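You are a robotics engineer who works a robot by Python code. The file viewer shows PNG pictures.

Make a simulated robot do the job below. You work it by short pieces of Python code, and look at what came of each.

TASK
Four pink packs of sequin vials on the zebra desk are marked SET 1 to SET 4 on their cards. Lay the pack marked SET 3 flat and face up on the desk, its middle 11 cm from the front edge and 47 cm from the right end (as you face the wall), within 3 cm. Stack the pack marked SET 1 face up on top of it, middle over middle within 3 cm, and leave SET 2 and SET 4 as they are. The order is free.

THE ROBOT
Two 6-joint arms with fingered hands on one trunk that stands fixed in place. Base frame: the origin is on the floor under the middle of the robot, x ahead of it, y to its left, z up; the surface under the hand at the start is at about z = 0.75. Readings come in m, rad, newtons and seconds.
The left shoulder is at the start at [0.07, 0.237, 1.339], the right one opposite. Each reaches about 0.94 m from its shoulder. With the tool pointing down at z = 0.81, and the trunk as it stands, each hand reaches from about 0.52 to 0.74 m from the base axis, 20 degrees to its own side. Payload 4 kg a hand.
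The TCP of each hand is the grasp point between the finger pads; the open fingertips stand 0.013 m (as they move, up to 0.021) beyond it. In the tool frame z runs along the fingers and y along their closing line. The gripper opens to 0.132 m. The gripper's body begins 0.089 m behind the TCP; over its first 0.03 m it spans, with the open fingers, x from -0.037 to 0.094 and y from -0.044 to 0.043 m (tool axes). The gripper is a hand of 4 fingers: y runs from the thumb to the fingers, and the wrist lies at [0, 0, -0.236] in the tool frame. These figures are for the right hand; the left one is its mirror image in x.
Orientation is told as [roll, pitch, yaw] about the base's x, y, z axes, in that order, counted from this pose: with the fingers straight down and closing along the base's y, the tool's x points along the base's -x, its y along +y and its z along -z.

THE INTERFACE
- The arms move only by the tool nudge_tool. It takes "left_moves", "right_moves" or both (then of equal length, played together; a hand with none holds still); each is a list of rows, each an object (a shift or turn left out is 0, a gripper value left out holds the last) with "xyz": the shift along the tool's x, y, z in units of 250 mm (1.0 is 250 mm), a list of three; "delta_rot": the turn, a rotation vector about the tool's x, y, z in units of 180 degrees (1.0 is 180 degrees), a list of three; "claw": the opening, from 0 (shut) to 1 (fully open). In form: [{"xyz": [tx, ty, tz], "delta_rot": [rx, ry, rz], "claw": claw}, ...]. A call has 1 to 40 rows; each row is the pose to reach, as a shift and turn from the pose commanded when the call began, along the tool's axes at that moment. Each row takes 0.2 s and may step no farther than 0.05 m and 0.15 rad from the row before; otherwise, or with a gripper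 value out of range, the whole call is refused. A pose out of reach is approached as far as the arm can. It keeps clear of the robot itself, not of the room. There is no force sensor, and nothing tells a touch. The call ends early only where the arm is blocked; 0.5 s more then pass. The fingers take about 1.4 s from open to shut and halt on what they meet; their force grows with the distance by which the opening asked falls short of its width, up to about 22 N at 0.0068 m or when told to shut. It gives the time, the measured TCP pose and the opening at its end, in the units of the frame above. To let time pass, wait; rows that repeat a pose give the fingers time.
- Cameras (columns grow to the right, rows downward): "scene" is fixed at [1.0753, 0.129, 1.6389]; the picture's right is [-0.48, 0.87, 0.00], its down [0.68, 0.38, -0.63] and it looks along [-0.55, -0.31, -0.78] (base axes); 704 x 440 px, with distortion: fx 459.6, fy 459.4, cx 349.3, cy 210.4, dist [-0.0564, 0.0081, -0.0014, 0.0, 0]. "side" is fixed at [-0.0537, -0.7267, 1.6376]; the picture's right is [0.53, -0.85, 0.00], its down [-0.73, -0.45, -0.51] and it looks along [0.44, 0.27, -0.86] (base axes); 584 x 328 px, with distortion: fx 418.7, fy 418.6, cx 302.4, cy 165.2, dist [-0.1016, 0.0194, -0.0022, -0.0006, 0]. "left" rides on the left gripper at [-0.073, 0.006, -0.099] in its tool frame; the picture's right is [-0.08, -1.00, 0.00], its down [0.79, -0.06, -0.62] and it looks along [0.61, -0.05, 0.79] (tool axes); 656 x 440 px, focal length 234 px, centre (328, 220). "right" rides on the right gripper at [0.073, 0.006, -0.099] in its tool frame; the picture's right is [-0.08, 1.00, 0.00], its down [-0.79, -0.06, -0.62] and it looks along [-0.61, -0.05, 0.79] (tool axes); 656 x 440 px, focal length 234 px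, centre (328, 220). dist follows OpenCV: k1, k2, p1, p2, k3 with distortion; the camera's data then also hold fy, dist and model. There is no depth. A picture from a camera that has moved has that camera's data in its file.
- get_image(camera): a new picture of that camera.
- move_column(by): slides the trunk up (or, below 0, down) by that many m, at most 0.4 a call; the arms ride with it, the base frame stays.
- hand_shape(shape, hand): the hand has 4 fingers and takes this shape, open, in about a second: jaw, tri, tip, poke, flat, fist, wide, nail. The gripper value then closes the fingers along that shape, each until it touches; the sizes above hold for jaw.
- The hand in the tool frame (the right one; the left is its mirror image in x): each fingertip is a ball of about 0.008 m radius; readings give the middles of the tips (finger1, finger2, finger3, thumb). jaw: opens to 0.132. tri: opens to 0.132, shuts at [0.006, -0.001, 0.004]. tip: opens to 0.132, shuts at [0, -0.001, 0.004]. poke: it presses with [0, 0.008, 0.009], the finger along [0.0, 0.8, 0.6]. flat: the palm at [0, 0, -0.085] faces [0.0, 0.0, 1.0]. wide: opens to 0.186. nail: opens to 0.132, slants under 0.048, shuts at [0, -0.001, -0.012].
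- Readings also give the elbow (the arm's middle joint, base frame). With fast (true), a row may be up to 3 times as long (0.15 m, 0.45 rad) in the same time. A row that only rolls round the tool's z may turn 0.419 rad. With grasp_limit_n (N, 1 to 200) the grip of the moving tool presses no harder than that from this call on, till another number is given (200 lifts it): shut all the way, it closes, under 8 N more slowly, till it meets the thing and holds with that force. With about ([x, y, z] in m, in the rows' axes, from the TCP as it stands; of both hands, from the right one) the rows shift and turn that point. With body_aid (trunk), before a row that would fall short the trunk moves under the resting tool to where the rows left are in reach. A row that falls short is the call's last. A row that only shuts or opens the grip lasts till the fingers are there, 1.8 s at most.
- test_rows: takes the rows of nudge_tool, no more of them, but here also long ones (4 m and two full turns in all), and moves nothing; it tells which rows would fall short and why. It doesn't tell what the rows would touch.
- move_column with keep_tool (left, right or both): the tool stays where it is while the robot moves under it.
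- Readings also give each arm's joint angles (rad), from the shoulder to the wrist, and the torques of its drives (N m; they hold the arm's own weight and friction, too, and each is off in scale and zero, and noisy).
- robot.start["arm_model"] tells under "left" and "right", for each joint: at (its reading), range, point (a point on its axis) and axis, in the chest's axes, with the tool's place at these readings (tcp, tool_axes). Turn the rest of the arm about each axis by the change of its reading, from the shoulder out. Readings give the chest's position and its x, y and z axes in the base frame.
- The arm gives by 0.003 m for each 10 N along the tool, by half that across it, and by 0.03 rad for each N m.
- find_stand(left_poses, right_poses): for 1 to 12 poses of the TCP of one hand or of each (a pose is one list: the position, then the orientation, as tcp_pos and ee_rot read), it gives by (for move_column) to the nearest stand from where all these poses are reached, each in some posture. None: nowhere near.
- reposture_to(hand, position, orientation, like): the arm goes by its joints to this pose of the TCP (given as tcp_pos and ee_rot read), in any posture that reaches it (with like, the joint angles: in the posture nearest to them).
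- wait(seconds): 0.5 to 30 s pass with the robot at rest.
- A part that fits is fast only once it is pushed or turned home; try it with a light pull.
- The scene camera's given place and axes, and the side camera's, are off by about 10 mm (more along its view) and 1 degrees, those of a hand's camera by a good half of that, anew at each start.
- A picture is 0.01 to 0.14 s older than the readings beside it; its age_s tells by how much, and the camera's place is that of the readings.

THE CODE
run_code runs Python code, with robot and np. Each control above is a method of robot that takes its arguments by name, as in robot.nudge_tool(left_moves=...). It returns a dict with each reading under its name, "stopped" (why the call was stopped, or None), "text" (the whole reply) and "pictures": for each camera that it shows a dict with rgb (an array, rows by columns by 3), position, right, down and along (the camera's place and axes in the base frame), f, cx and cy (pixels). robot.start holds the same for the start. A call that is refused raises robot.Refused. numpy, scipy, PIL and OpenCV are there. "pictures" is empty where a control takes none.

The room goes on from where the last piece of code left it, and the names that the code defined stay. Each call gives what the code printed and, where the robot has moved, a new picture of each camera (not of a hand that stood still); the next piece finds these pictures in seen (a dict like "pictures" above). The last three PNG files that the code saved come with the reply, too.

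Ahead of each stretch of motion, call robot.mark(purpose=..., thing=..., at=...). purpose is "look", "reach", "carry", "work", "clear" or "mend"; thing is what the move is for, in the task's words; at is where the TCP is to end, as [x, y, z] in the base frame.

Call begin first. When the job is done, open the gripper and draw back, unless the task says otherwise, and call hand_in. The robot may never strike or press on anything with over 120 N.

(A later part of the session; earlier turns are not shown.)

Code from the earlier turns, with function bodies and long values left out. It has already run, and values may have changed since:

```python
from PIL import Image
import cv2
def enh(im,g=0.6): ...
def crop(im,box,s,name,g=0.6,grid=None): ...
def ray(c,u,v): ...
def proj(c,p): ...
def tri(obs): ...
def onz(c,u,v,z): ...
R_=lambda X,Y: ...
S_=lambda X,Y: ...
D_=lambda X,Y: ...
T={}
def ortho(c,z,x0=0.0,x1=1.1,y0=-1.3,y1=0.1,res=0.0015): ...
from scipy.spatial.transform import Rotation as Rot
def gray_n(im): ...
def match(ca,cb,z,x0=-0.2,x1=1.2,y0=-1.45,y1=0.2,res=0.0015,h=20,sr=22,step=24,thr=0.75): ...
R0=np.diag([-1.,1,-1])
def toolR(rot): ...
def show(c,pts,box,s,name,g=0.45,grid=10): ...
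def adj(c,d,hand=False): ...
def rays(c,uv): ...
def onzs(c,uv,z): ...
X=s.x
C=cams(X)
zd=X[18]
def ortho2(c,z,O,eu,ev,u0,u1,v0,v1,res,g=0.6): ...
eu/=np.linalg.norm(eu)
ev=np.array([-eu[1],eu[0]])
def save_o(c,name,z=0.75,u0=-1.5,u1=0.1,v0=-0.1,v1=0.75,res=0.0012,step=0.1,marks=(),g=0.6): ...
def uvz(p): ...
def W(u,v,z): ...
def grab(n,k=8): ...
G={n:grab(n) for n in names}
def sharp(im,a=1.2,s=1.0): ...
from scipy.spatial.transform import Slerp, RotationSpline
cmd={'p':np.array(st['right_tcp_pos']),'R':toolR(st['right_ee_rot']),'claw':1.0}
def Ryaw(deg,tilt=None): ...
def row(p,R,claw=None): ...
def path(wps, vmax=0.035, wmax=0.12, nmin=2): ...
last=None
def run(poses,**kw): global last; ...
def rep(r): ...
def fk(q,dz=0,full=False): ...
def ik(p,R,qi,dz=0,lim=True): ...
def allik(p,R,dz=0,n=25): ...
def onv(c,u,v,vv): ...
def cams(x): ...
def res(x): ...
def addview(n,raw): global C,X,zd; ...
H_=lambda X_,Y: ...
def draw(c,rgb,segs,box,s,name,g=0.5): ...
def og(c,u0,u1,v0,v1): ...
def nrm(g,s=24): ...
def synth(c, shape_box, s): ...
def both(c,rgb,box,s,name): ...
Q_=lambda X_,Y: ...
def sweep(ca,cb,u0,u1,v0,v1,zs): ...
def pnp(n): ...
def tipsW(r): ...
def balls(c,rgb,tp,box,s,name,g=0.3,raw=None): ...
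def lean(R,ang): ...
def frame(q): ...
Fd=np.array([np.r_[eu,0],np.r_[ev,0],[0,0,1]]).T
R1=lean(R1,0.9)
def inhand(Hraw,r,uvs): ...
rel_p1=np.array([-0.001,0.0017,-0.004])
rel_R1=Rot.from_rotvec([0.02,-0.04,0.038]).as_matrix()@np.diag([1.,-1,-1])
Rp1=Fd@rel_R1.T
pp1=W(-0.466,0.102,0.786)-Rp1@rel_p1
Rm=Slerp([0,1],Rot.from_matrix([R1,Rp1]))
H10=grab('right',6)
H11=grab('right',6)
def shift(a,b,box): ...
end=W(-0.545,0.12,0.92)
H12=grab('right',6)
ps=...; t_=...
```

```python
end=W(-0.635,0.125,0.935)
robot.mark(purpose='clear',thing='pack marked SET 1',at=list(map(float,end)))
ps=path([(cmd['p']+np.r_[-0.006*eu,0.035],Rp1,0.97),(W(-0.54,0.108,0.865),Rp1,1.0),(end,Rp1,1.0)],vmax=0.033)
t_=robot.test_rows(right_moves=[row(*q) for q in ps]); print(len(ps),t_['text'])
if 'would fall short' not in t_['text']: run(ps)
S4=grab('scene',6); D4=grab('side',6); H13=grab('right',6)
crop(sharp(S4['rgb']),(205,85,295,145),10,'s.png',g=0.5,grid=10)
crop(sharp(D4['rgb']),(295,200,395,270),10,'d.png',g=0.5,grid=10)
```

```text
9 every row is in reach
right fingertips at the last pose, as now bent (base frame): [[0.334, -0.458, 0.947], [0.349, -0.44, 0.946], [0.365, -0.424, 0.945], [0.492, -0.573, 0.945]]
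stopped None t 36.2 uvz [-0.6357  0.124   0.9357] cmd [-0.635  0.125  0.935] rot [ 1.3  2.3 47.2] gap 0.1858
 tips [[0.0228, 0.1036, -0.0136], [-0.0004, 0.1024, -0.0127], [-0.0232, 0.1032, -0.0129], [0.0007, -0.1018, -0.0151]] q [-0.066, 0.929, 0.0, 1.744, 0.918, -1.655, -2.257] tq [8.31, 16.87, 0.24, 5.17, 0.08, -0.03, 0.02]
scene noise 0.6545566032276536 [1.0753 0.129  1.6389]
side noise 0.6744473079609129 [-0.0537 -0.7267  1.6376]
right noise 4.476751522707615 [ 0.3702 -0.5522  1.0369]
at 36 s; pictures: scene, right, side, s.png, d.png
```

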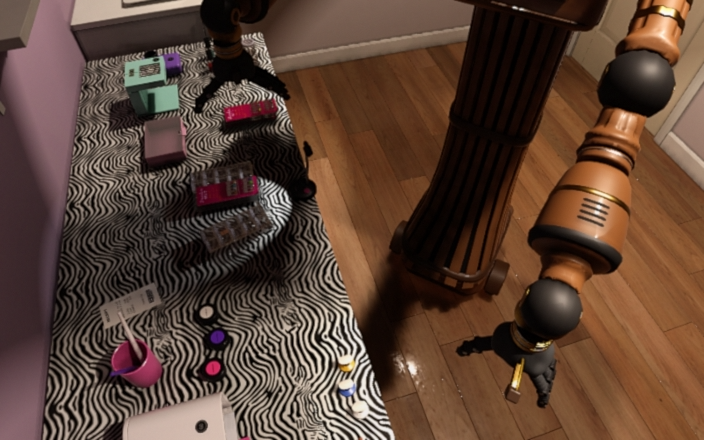

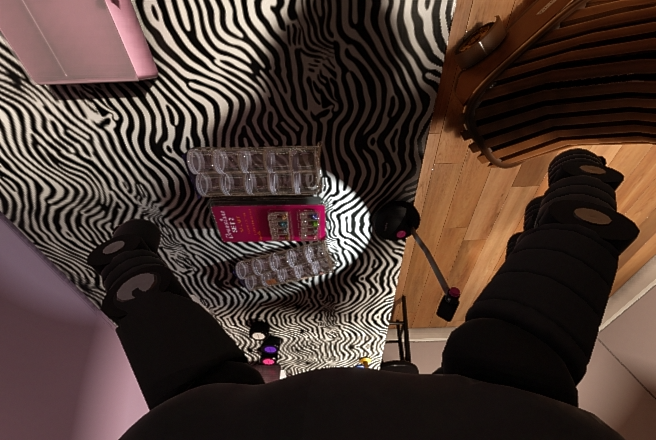

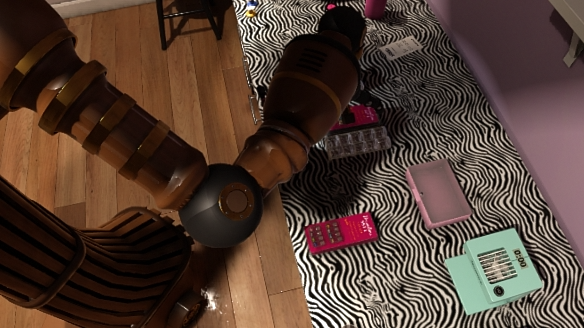

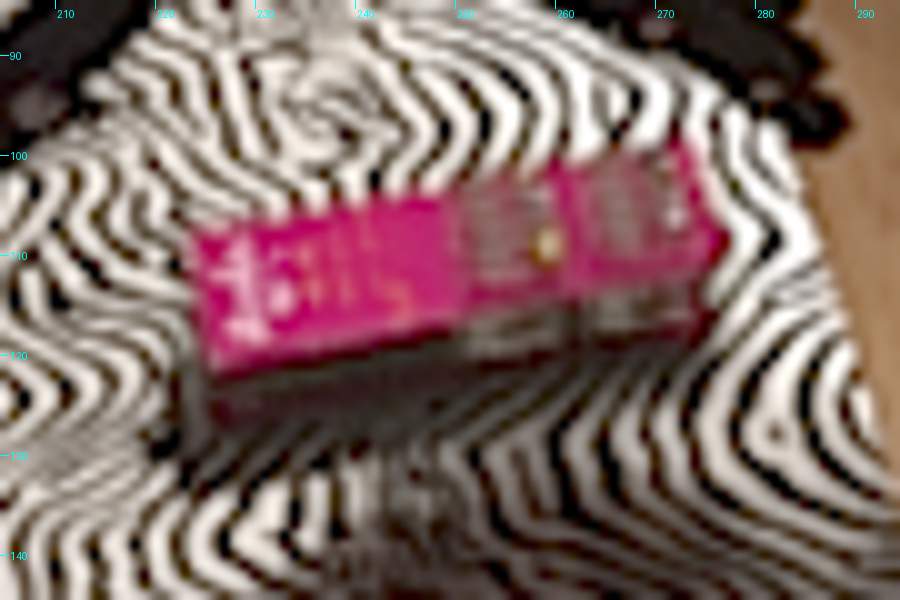

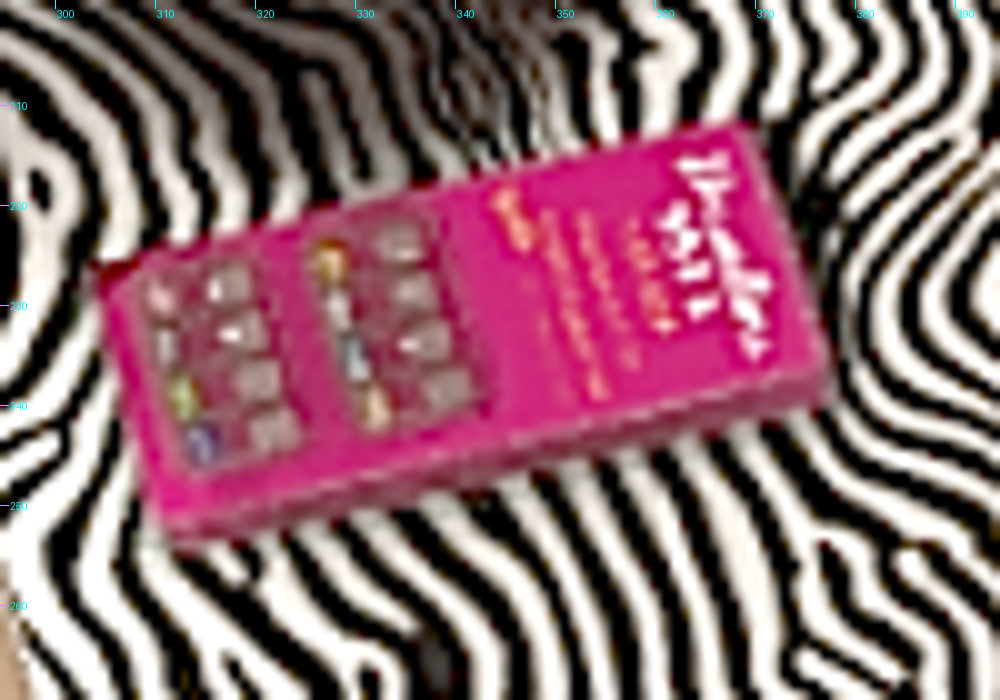

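```python
s_=lambda x,y:(205+x/10-.5,85+y/10-.5); d_=lambda x,y:(295+x/10-.5,200+y/10-.5)
cs_=[]
for k,a,b in(('FR',s_(692,138),d_(160,520)),('FL',s_(728,255),d_(92,270)),('BL',s_(208,372),d_(745,118)),('BR',s_(190,232),d_(830,362))):
    p,e=tri([(C['scene'],a),(C['side'],b)]); cs_.append(uvz(p)); print(k,uvz(p).round(4),e)
print('SET1 middle',np.mean(cs_,0).round(4))
cc=dict(C['scene']); cc['rgb']=S4['rgb']
save_o(cc,'o.png',z=zd,u0=-0.62,u1=0.06,v0=-0.05,v1=0.3,res=0.0006,step=0.02,marks=[(-.6,0,0.05,0),(0,0,0,.3)])
Image.fromarray(np.hstack([enh(G['scene']['rgb'])[:,:420],enh(S4['rgb'])[:,:420]])).resize((1680,880),Image.BICUBIC).save('s.png')
h=adj(H13,X[12:18])
draw(h,H13['rgb'],[([T[k] for k in('2FR','2BR','2BL')],(0,255,255))],(175,130,355,305),6,'r.png')
```

```text
FR [-0.4378  0.032   0.7864] [array([-0.1,  0. ]), array([-0.1,  0. ])]
FL [-0.4949  0.0317  0.7876] [array([-0.,  0.]), array([-0.,  0.])]
BL [-0.497   0.1799  0.783 ] [array([0., 0.]), array([ 0., -0.])]
BR [-0.4374  0.1783  0.786 ] [array([-0.2, -0. ]), array([-0.3,  0.1])]
SET1 middle [-0.4668  0.1055  0.7857]
at 36 s; pictures: o.png, s.png, r.png
```

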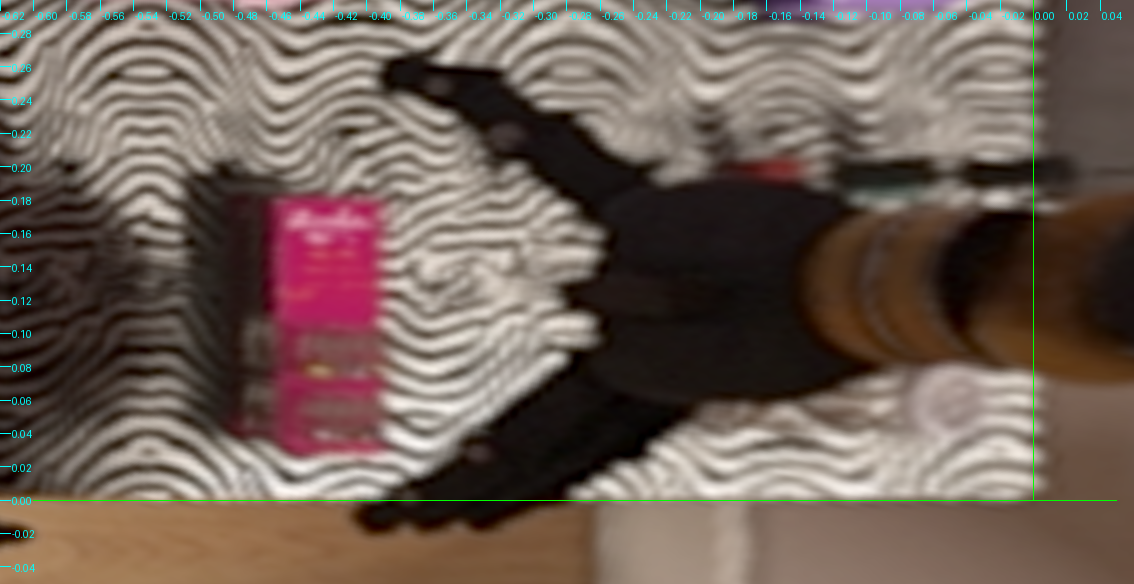

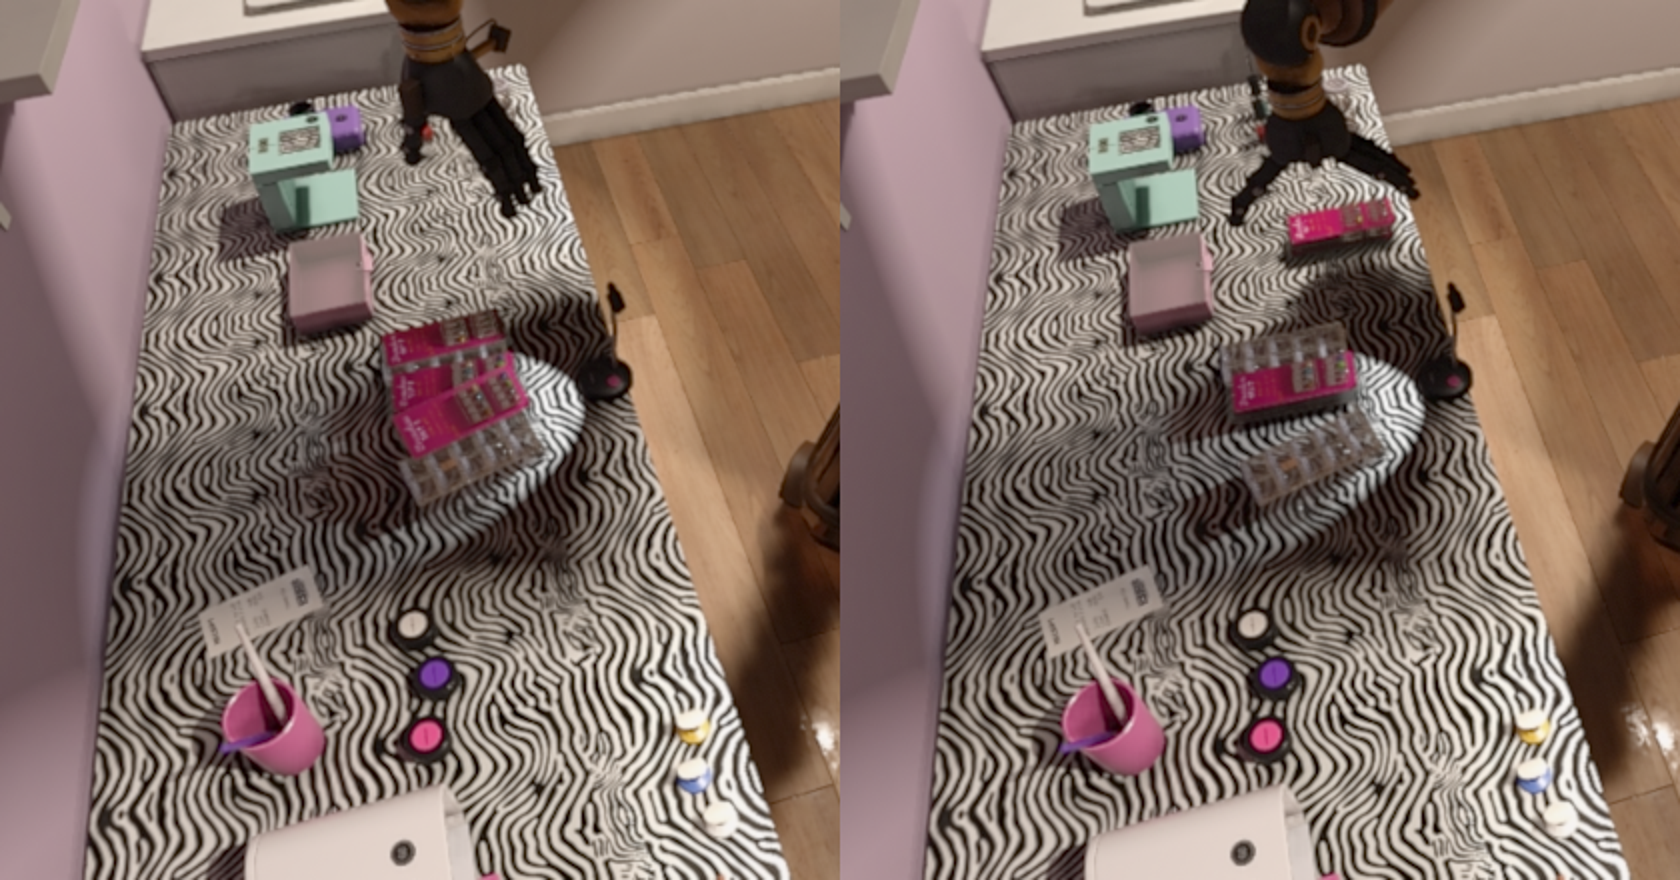

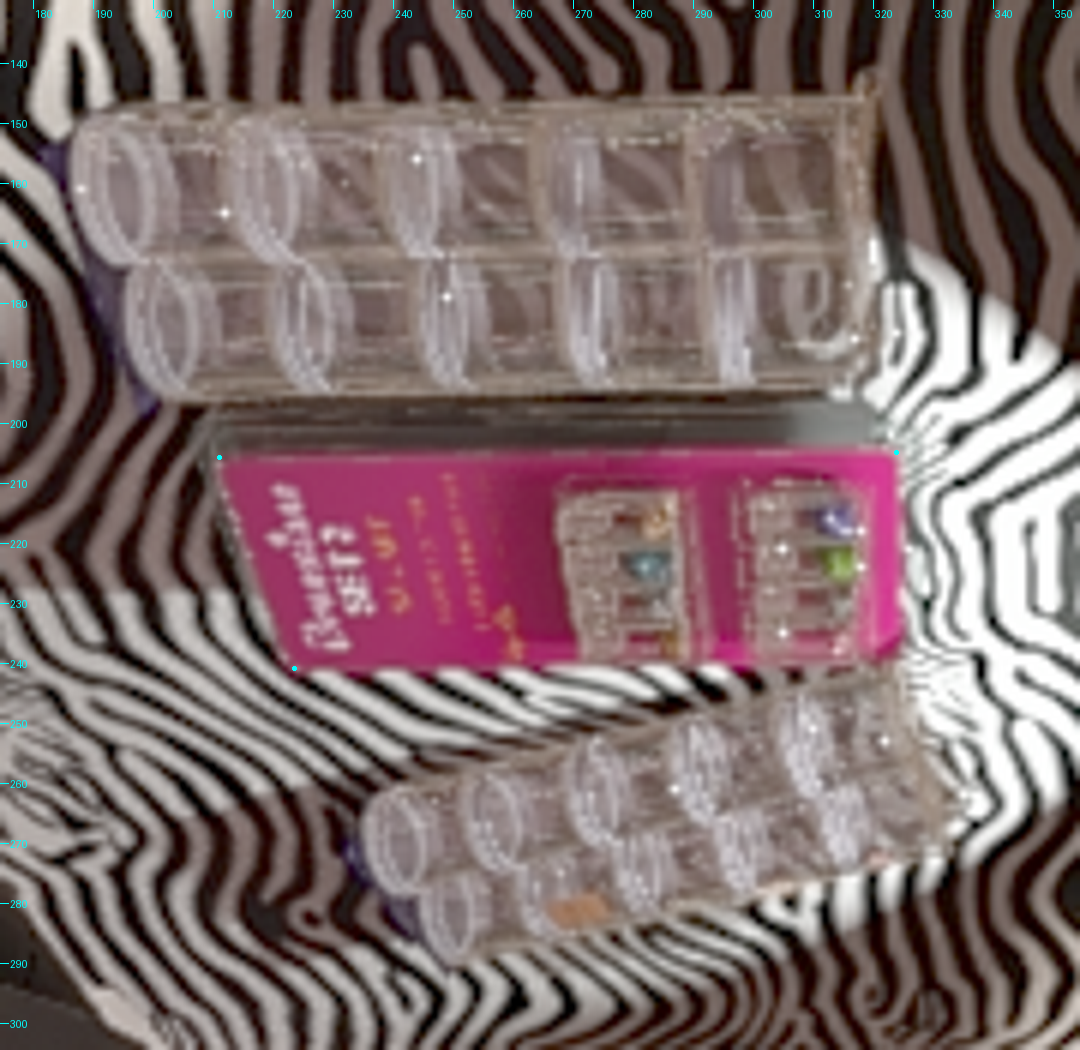

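Request:
hand_in()

```text
Handed in.
```

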